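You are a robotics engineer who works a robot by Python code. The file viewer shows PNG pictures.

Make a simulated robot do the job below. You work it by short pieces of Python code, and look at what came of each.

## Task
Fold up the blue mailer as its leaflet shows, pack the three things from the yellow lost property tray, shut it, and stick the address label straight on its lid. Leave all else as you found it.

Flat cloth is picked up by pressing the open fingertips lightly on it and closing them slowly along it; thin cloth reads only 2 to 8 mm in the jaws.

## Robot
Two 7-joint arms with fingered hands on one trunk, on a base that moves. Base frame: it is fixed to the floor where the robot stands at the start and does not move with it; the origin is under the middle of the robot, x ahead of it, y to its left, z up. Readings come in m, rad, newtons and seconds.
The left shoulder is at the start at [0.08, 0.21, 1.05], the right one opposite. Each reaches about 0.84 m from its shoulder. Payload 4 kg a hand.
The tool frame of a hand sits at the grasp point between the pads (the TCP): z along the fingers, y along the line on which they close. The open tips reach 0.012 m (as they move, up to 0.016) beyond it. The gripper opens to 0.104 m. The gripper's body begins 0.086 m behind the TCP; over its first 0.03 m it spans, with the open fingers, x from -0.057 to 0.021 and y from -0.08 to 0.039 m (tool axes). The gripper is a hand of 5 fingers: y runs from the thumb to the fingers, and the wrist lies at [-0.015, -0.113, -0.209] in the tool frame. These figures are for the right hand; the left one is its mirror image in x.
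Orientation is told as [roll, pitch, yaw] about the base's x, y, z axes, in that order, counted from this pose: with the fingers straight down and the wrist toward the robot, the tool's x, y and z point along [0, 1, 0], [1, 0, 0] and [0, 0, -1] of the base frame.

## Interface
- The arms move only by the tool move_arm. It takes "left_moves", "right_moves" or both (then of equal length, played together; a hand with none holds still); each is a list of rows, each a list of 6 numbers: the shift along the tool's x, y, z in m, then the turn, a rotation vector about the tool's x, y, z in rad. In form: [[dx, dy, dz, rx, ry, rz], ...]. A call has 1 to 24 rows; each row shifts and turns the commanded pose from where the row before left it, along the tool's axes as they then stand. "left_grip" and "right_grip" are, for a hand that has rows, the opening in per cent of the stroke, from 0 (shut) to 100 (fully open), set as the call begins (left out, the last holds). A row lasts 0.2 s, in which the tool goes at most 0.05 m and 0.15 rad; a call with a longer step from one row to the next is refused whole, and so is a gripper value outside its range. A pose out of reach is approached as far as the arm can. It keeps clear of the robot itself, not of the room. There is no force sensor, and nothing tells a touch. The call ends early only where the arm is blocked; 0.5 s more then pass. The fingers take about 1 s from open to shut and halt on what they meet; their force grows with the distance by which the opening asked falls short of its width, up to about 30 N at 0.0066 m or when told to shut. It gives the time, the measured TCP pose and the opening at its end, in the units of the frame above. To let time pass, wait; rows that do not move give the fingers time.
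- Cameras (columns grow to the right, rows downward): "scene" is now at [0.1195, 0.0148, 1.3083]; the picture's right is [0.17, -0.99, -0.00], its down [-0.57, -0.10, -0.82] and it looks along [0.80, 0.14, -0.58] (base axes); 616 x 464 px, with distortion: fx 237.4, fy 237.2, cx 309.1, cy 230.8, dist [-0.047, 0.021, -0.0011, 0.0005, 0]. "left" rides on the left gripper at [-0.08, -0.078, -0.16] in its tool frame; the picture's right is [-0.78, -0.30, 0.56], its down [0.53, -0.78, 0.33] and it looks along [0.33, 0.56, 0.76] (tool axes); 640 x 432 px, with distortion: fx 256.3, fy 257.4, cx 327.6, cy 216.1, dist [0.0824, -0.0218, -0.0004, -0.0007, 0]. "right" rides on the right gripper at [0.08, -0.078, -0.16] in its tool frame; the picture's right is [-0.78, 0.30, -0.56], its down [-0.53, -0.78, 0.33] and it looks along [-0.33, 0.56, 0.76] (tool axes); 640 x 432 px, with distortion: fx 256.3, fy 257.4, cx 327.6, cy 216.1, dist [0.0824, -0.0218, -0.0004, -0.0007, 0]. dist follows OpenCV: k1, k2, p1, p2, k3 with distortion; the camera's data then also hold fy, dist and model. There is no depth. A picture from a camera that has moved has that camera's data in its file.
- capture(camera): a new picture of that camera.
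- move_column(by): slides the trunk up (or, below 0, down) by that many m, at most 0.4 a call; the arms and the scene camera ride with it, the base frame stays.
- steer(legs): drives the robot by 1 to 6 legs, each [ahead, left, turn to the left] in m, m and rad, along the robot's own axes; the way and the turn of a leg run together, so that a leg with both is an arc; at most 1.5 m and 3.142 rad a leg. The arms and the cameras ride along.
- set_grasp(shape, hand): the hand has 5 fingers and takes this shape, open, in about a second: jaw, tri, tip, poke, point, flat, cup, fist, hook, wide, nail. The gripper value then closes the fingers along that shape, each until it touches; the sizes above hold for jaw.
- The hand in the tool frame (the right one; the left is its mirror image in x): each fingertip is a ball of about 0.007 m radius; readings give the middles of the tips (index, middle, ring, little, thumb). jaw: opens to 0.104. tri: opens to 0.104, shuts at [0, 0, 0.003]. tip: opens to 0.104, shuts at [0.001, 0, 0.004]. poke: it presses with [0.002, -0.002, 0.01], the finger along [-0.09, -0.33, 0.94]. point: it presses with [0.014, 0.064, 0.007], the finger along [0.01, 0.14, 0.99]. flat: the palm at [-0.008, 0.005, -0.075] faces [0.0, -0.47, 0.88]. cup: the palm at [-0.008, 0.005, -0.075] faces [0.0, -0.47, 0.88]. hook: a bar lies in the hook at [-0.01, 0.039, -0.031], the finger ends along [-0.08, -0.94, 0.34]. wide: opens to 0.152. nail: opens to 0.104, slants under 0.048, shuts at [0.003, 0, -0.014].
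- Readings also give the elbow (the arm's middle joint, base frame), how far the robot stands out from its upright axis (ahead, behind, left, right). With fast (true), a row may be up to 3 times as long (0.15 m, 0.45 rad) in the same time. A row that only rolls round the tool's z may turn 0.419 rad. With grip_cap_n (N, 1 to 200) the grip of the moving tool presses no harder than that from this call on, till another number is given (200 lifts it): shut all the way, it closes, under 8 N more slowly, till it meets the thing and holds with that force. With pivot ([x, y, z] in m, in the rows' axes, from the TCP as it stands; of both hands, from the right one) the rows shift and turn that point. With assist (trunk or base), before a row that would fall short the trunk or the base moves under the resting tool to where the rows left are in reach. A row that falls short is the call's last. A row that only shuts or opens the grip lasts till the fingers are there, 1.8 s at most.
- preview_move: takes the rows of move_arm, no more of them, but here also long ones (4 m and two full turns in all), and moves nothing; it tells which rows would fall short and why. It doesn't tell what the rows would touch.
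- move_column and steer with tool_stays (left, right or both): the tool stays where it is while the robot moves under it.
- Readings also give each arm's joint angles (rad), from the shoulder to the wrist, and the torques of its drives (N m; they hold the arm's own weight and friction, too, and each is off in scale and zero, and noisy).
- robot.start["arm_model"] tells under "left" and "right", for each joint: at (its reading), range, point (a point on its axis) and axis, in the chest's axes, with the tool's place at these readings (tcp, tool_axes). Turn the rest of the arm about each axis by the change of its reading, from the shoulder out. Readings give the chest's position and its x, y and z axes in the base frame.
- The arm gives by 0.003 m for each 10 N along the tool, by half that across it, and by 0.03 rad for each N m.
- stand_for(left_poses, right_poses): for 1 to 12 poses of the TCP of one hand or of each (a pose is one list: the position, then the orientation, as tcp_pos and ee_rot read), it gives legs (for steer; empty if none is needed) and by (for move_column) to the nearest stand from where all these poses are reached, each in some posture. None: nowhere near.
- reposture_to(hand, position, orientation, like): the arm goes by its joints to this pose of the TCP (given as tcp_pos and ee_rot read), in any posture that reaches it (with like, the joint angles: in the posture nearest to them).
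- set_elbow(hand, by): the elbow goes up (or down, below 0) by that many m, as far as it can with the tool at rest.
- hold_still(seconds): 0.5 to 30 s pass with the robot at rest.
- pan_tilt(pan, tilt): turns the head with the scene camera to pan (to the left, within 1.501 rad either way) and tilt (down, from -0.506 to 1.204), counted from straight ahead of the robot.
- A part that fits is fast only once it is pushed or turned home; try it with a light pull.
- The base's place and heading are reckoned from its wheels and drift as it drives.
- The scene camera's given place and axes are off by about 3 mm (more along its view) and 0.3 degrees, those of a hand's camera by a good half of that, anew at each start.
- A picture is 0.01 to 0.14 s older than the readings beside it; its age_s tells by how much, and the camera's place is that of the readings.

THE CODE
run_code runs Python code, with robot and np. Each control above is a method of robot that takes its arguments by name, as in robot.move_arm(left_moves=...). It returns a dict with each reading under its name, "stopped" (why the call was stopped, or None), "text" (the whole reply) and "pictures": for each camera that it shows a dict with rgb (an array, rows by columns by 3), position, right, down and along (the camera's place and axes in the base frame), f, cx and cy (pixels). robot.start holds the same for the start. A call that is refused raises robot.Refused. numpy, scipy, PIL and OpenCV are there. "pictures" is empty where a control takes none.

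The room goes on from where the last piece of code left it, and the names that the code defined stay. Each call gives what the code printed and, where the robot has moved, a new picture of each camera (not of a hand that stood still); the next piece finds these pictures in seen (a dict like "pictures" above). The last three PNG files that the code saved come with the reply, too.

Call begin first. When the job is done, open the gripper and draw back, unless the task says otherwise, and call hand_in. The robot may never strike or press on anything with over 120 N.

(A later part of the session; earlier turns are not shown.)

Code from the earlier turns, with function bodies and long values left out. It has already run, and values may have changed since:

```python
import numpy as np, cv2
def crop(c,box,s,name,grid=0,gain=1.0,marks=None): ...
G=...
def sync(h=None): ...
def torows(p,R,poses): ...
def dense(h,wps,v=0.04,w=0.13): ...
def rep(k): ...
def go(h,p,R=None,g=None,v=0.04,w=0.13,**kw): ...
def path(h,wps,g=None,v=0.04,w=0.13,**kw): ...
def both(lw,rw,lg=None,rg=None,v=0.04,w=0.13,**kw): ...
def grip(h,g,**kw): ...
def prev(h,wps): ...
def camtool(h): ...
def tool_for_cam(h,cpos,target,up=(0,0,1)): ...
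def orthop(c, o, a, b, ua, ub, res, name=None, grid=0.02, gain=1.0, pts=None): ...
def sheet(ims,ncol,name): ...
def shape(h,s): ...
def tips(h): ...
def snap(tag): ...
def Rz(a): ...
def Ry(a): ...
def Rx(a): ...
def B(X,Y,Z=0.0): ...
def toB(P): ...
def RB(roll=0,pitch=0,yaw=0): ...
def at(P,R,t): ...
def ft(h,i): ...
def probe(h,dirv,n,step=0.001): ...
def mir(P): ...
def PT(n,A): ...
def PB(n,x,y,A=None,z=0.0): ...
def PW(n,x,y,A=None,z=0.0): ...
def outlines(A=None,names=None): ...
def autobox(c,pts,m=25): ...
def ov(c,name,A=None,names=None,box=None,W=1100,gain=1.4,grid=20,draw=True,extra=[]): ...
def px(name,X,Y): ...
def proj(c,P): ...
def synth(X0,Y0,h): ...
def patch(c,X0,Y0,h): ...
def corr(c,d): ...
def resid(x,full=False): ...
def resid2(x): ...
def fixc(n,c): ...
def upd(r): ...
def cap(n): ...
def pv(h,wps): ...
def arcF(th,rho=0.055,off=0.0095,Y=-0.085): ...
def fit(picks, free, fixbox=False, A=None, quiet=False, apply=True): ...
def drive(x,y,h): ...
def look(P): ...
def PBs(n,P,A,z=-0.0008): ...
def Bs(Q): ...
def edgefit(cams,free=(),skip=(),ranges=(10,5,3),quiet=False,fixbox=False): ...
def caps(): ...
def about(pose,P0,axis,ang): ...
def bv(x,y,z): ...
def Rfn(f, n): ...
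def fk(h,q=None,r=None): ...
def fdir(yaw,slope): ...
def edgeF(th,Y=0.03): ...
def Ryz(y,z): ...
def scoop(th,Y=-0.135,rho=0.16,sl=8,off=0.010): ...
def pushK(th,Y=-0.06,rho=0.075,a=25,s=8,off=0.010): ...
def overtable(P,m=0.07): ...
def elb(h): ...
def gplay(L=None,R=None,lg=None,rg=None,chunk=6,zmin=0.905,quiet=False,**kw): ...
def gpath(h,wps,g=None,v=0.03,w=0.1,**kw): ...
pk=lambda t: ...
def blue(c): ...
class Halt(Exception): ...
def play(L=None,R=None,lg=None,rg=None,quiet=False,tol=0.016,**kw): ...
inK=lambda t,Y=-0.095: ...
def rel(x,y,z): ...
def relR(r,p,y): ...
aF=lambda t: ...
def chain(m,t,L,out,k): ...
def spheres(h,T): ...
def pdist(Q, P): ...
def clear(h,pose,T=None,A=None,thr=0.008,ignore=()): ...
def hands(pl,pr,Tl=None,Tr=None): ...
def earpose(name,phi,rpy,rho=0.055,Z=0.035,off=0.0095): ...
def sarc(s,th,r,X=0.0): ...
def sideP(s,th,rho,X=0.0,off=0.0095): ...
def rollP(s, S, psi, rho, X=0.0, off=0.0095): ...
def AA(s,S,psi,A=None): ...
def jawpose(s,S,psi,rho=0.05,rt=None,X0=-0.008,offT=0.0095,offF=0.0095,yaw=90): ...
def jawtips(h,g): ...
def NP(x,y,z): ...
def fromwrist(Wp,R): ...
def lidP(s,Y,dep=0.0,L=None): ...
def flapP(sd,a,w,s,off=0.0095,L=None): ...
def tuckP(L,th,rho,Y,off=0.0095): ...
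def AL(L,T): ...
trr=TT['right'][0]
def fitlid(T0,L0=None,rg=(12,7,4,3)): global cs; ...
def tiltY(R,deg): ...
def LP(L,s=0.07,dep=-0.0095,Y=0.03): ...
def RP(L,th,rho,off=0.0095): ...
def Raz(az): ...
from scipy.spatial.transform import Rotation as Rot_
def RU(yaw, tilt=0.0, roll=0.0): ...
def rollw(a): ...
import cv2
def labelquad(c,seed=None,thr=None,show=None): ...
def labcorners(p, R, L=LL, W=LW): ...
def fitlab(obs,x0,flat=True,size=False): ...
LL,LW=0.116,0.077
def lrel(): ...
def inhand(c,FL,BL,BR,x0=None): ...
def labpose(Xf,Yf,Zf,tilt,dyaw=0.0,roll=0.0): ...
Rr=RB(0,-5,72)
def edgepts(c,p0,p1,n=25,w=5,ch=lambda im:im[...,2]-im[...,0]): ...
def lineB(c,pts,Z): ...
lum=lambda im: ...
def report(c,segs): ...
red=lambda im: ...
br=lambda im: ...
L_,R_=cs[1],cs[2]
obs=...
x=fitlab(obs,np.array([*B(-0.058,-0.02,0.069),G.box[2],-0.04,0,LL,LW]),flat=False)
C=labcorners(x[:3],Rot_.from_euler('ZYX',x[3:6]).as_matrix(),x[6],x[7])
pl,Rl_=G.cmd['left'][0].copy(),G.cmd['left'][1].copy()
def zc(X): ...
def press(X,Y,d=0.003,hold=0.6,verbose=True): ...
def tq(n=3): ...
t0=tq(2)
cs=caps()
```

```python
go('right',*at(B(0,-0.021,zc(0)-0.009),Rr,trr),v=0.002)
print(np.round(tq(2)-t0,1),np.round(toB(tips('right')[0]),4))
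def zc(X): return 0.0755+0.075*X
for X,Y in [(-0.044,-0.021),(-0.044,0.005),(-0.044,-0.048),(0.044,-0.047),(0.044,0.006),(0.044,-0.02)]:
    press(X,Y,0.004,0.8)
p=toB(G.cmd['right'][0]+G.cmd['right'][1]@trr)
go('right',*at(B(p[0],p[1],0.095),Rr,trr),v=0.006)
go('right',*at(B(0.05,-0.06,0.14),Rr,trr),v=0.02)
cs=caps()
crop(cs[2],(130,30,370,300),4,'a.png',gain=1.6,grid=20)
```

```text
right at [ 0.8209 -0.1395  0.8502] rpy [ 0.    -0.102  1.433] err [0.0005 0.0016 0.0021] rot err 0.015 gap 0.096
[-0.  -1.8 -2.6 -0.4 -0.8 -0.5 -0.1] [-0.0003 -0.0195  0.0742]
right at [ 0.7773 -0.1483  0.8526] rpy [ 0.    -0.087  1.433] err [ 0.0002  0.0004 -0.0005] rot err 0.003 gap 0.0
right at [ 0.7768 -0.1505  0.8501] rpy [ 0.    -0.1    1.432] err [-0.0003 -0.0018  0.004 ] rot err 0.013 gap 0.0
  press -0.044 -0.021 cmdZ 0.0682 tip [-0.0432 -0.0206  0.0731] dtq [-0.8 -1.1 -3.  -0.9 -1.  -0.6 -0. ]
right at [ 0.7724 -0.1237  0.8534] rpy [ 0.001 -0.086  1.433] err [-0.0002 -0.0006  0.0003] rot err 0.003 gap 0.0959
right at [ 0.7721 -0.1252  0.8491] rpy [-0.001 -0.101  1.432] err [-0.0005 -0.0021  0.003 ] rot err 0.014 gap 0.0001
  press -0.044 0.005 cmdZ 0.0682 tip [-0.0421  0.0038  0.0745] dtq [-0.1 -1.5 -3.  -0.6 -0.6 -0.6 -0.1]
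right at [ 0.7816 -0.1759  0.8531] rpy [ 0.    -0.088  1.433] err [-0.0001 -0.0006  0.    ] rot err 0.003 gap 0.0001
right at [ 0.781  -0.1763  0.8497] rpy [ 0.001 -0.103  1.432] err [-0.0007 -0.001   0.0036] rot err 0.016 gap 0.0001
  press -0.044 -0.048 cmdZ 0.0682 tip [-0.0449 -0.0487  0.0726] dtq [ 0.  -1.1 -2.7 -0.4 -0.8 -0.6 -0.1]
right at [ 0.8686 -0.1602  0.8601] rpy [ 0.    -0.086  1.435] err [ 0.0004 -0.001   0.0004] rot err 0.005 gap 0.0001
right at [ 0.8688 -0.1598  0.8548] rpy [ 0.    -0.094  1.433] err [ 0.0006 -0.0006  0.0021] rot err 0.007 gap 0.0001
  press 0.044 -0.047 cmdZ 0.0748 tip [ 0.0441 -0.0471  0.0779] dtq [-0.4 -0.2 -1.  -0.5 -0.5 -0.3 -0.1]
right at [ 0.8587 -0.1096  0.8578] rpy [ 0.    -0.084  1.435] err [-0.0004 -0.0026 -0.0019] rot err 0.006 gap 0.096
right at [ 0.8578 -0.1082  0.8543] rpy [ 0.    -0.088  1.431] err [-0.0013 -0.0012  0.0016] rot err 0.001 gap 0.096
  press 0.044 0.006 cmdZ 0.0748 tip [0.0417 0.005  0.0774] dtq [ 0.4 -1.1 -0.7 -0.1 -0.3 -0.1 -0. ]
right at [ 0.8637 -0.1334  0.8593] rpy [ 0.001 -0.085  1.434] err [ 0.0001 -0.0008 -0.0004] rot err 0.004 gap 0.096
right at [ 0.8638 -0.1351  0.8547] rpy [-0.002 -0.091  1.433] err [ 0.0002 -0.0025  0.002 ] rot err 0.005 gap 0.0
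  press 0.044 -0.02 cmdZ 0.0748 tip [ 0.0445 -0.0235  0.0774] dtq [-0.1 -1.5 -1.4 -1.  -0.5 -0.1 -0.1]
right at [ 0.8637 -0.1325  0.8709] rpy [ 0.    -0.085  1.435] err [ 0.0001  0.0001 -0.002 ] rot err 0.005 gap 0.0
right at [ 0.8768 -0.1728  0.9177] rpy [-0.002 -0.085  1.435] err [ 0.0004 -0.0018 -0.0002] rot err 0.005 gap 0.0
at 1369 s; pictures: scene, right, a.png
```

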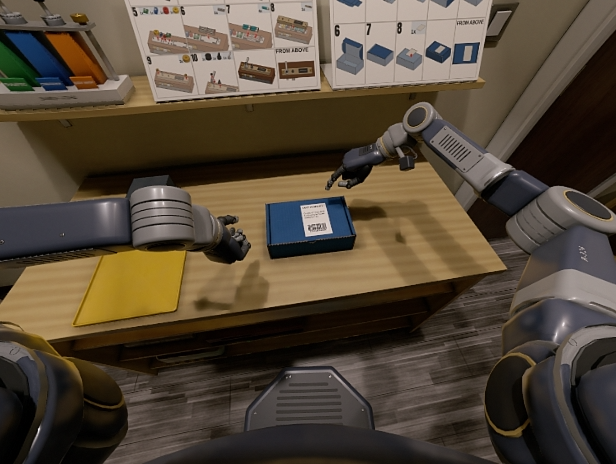

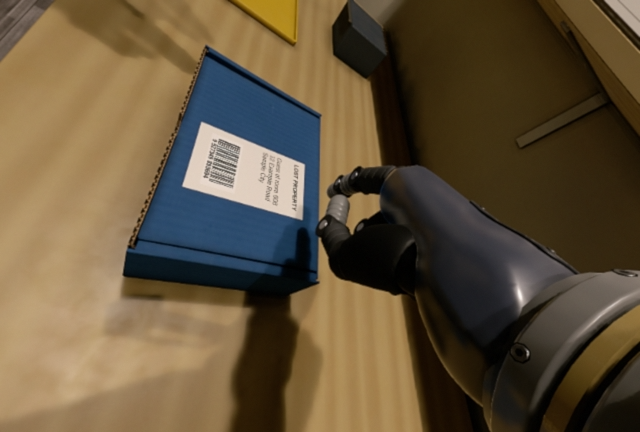

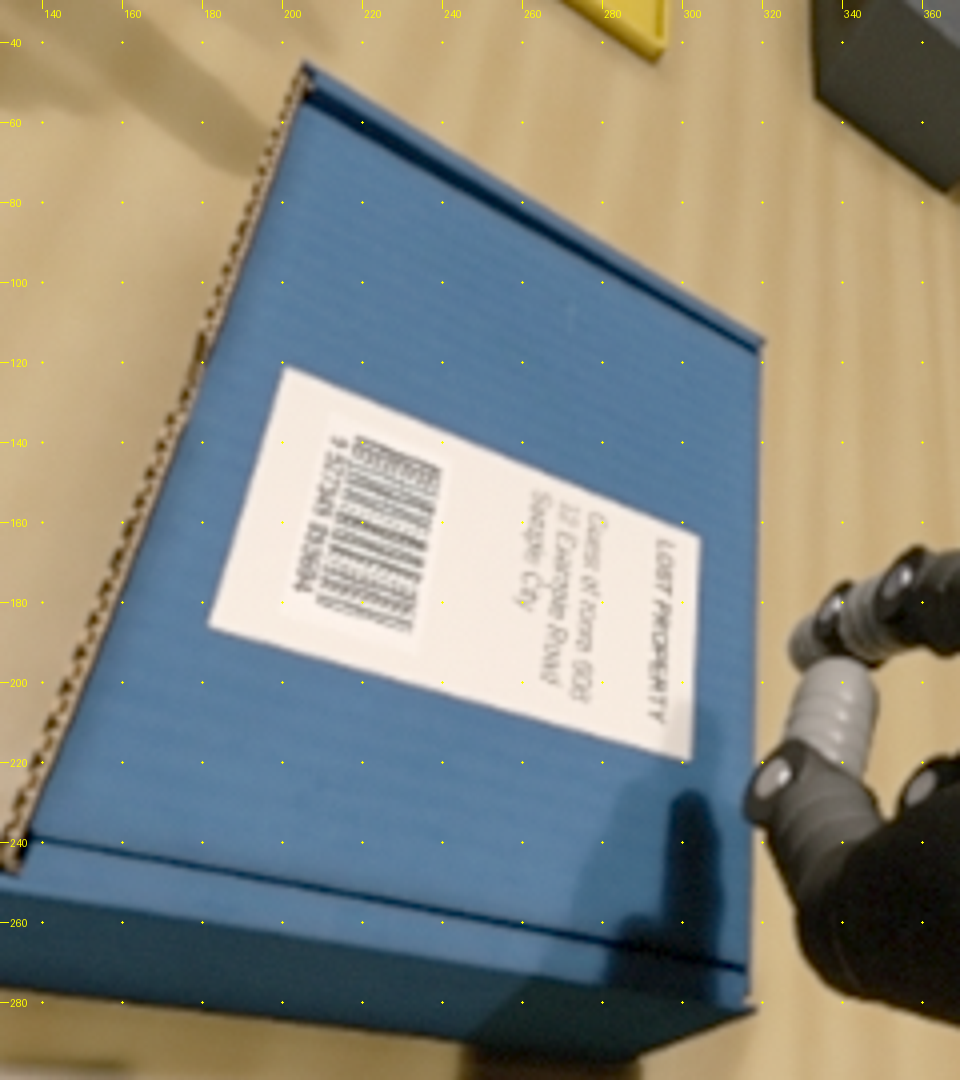

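```python
def survey(c):
    # rectified view of the lid in box frame
    o=B(0,0,0.0715); 
    n=400; Xs=np.linspace(0.10,-0.10,n); Ys=np.linspace(0.15,-0.15,600)
    XX,YY=np.meshgrid(Xs,Ys,indexing='ij')
    ex=bv(1,0,0); ey=bv(0,1,0)
    P=o+XX[...,None]*ex+YY[...,None]*ey+(0.04*XX)[...,None]*np.array([0,0,1.0])
    uv=np.array(proj(c,P.reshape(-1,3))).reshape(n,600,-1)[...,:2].astype(np.float32)
    im=cv2.remap(c['rgb'],uv[...,0],uv[...,1],cv2.INTER_CUBIC)
    m=((im.min(2)>90)&((im.max(2).astype(int)-im.min(2))<0.25*im.max(2))&(abs(XX)<0.068)&(abs(YY)<0.1)).astype(np.uint8)
    m=cv2.morphologyEx(m,cv2.MORPH_CLOSE,np.ones((9,9),np.uint8))
    k=max(cv2.findContours(m,cv2.RETR_EXTERNAL,cv2.CHAIN_APPROX_NONE)[0],key=cv2.contourArea)
    (u,v),(w,h),a=cv2.minAreaRect(k)
    bl=(im[...,2].astype(int)-im[...,0])>8
    row=np.where(bl[195:205].mean(0)>0.5)[0]
    print('label centre X %.4f Y %.4f size %.4f x %.4f ang %.2f | box left edge Y %.4f'%(0.1-v*0.2/399,0.15-u*0.3/599,w*0.0005,h*0.0005,a,0.15-row[0]*0.3/599))
    return im
from PIL import Image
im0=survey(cs[2])
path('right',[at(B(0,-0.028,0.10),Rr,trr),at(B(0,-0.028,0.081),Rr,trr)],v=0.012)
go('right',*at(B(0,-0.028,0.0750),Rr,trr),v=0.002)
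print(toB(tips('right')[0]))
go('right',*at(B(0,-0.016,0.0750),Rr,trr),v=0.003)
print(toB(tips('right')[0]))
go('right',*at(B(0,-0.016,0.095),Rr,trr),v=0.005)
go('right',*at(B(0.05,-0.06,0.14),Rr,trr),v=0.02)
cs=caps()
im1=survey(cs[2])
Image.fromarray(np.vstack([im0,im1])).resize((900,1200)).save('a.png')
```

```text
label centre X -0.0018 Y -0.0232 size 0.1155 x 0.0786 ang 89.60 | box left edge Y 0.1194
right at [ 0.8201 -0.1499  0.8582] rpy [ 0.    -0.085  1.435] err [-0.0015 -0.0019 -0.0007] rot err 0.005 gap 0.0
right at [ 0.8204 -0.1514  0.8536] rpy [ 0.    -0.087  1.435] err [-0.0012 -0.0034  0.0007] rot err 0.005 gap 0.0
[-0.0018 -0.0318  0.0758]
right at [ 0.8202 -0.1379  0.8537] rpy [ 0.    -0.088  1.432] err [ 0.0006 -0.0017  0.0008] rot err 0.002 gap 0.0
[ 0.0005 -0.0185  0.076 ]
right at [ 0.819  -0.1388  0.872 ] rpy [ 0.    -0.085  1.433] err [-0.0006 -0.0026 -0.0009] rot err 0.003 gap 0.0962
right at [ 0.8746 -0.1738  0.9189] rpy [ 0.    -0.085  1.434] err [-0.0018 -0.0028  0.001 ] rot err 0.004 gap 0.0962
label centre X -0.0012 Y -0.0224 size 0.1166 x 0.0794 ang 89.34 | box left edge Y 0.1215
at 1376 s; pictures: scene, right, a.png
```

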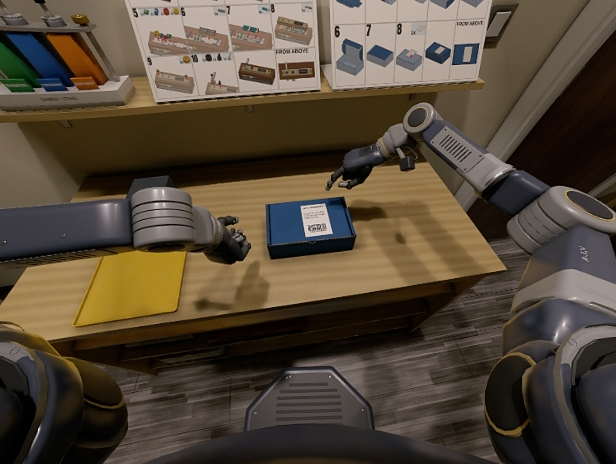

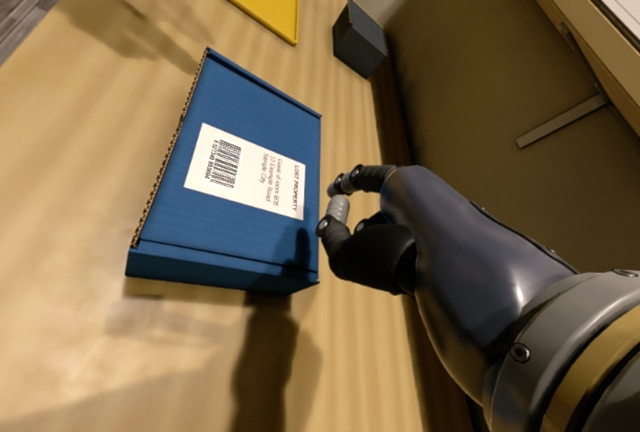

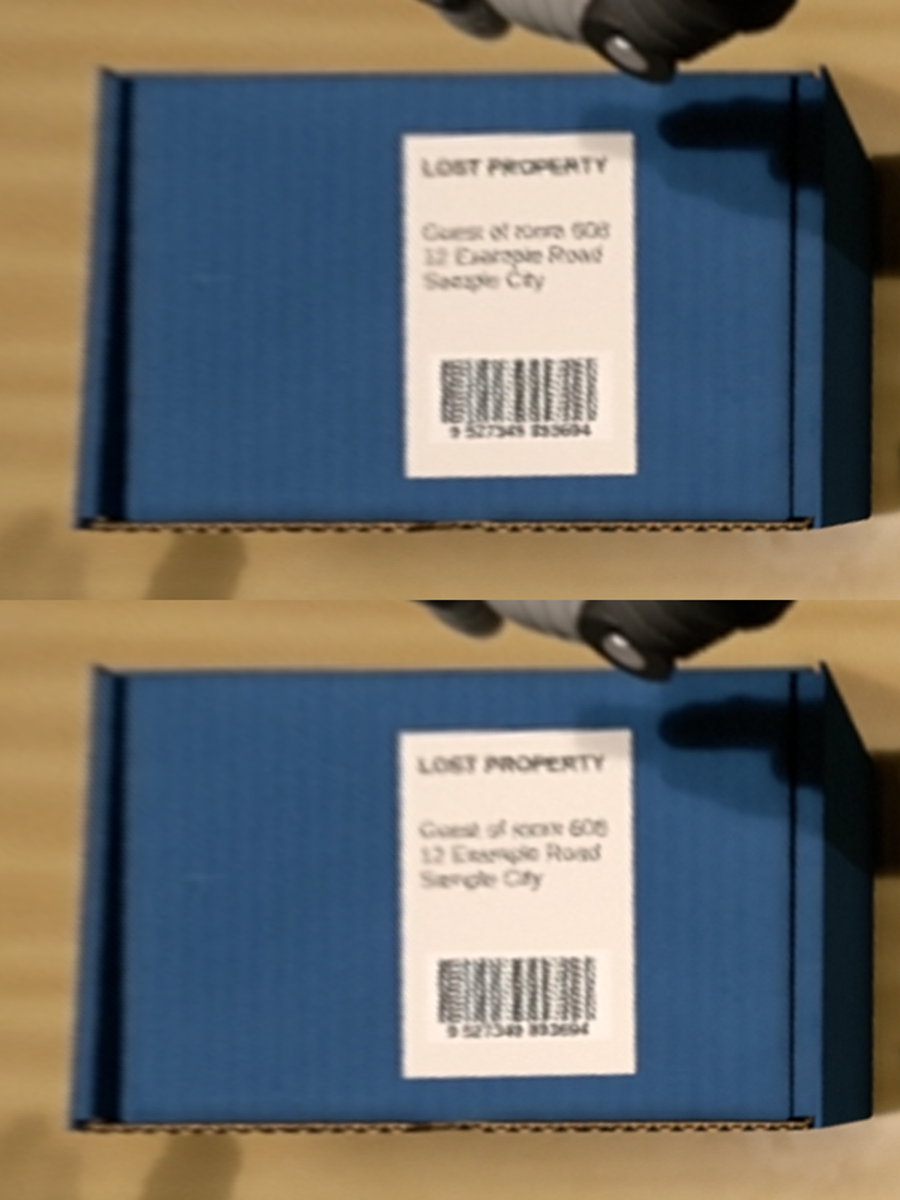

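```python
path('right',[at(B(0,-0.016,0.10),Rr,trr),at(B(0,-0.016,0.081),Rr,trr)],v=0.012)
ta=tq(2)
go('right',*at(B(0,-0.016,0.0728),Rr,trr),v=0.002)
print(toB(tips('right')[0]),np.round(tq(2)-ta,2))
go('right',*at(B(0,-0.026,0.0728),Rr,trr),v=0.003)
print(toB(tips('right')[0]),np.round(tq(2)-ta,2))
go('right',*at(B(0,-0.026,0.095),Rr,trr),v=0.005)
go('right',*at(B(0.05,-0.06,0.14),Rr,trr),v=0.02)
cs=caps()
im2=survey(cs[2])
Image.fromarray(np.vstack([im1,im2])).resize((900,1200)).save('a.png')
```

```text
right at [ 0.8196 -0.139   0.8575] rpy [-0.001 -0.085  1.432] err [ 0.     -0.0028 -0.0014] rot err 0.003 gap 0.0962
right at [ 0.8183 -0.1371  0.8529] rpy [-0.001 -0.094  1.437] err [-0.0013 -0.0009  0.0022] rot err 0.009 gap 0.0
[-0.0013 -0.0165  0.0762] [-0.34 -1.32 -1.46 -0.17 -0.51 -0.06  0.02]
right at [ 0.8213 -0.1462  0.8535] rpy [-0.001 -0.094  1.437] err [ 0.     -0.0001  0.0028] rot err 0.009 gap 0.0
[-0.0005 -0.0257  0.0763] [ 0.86 -0.97 -1.74 -0.7  -0.92 -0.4  -0.1 ]
right at [ 0.8213 -0.1477  0.8727] rpy [-0.002 -0.086  1.432] err [ 0.     -0.0016 -0.0002] rot err 0.003 gap 0.0
right at [ 0.8757 -0.1713  0.9171] rpy [ 0.002 -0.086  1.434] err [-0.0007 -0.0003 -0.0008] rot err 0.004 gap 0.0
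label centre X -0.0007 Y -0.0234 size 0.1157 x 0.0786 ang 89.45 | box left edge Y 0.1199
at 1386 s; pictures: scene, right, a.png
```

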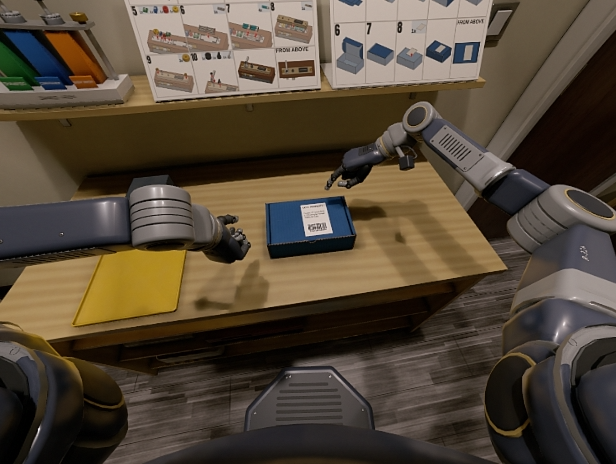

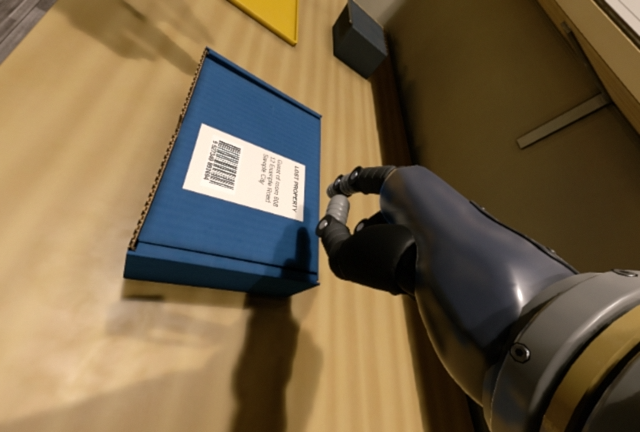

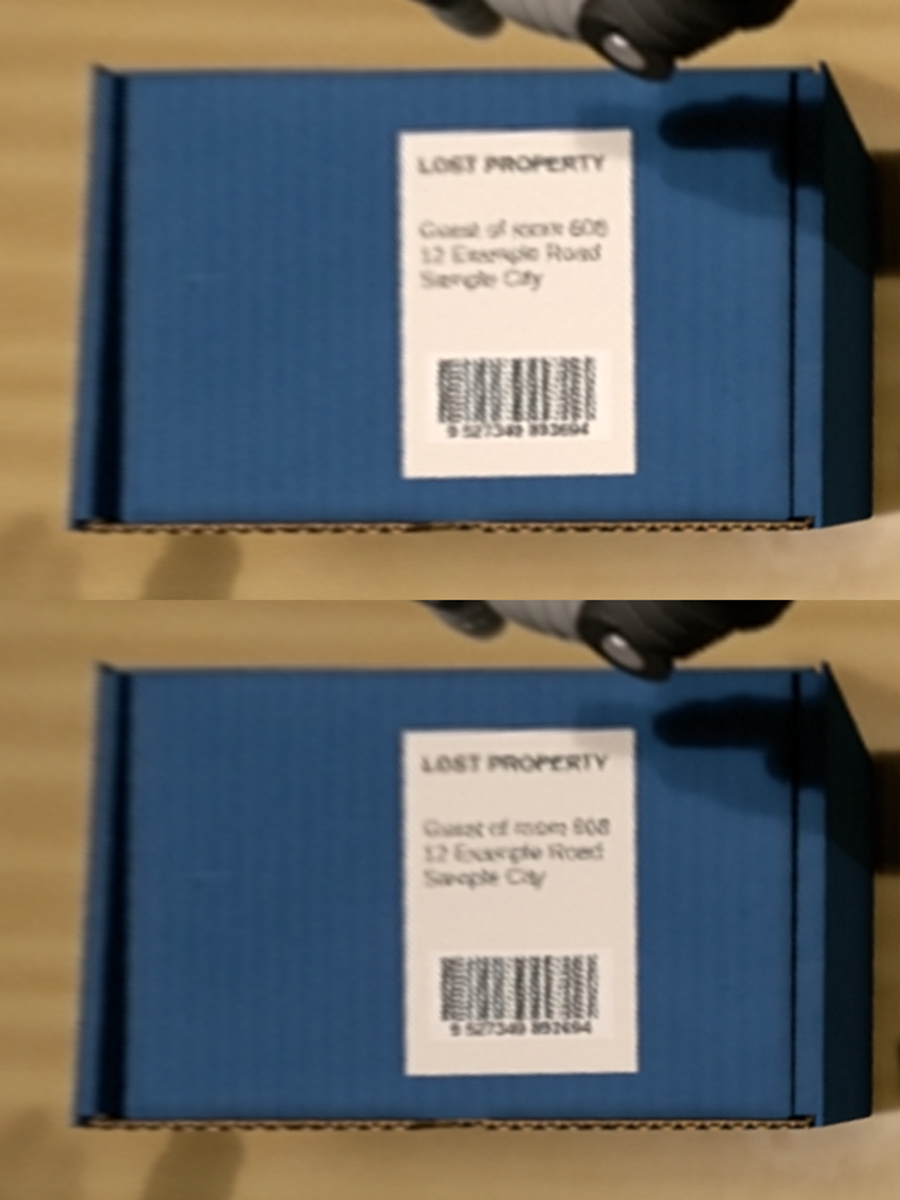

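```python
gpath('right',[(np.array([0.80,-0.28,0.98]),RB(0,-5,55)),(np.array([0.66,-0.36,1.0]),RB(0,-10,15))])
gpath('left',[(np.array([0.72,0.33,1.02]),RU(0.1,15))])
shape('right','jaw'); shape('left','jaw')
grip('right',100); grip('left',100)
upd(robot.hold_still(seconds=15))
look(np.array([0.82,0.05,0.84]))
cs=caps()
print(G.last['left_finger_gap'],G.last['right_finger_gap'])
crop(cs[0],(270,170,430,300),6,'a.png',gain=1.4)
```

```text
right at [ 0.6596 -0.3621  1.0021] rpy [ 0.003 -0.176  0.438] err [-0.0004 -0.0021  0.0021] rot err 0.005 gap 0.0
  elbow [0.2727, -0.5702, 1.1153]
left at [0.7196 0.3318 1.0207] rpy [-0.008  1.31  -3.049] err [-0.0004  0.0018  0.0007] rot err 0.002 gap 0.0145
  elbow [0.2766, 0.4272, 1.1833]
right at [ 0.6597 -0.362   1.0023] rpy [ 0.002 -0.174  0.44 ] err [-0.0003 -0.002   0.0023] rot err 0.006 gap 0.0984
left at [0.7196 0.3316 1.0207] rpy [-0.005  1.312 -3.051] err [-0.0004  0.0016  0.0007] rot err 0.006 gap 0.1014
0.1014 0.0984
at 1413 s; pictures: scene, right, left, a.png
```

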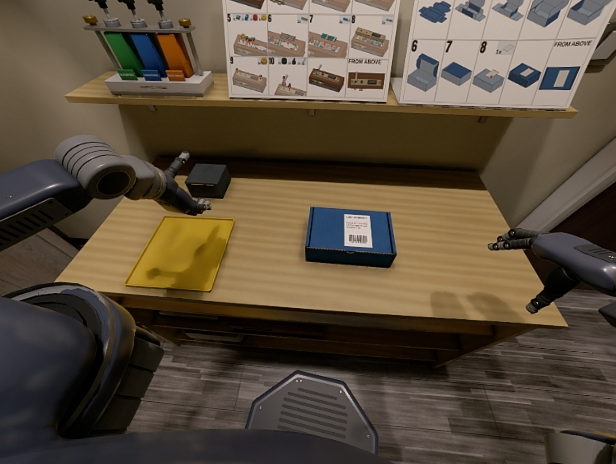

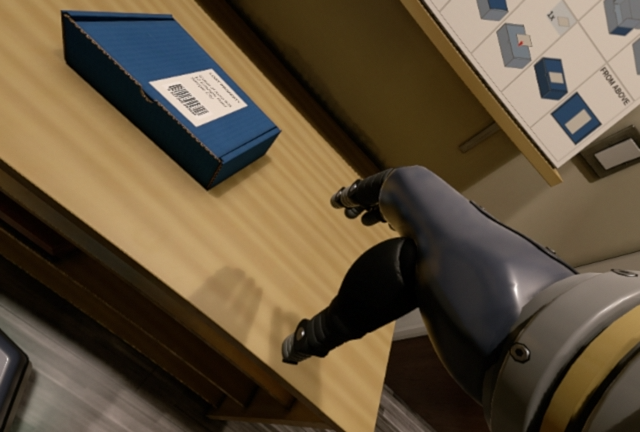

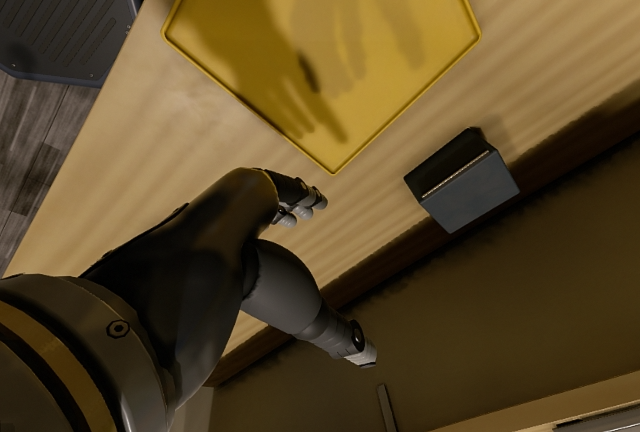

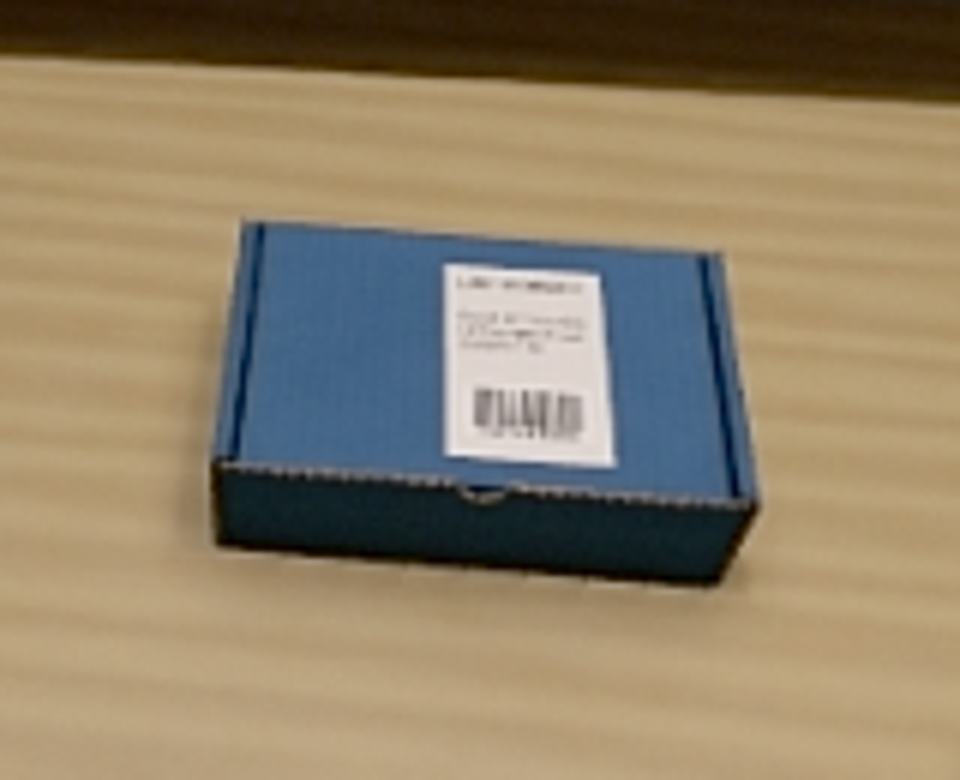

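Request:
hand_in()

```text
Handed in.
```

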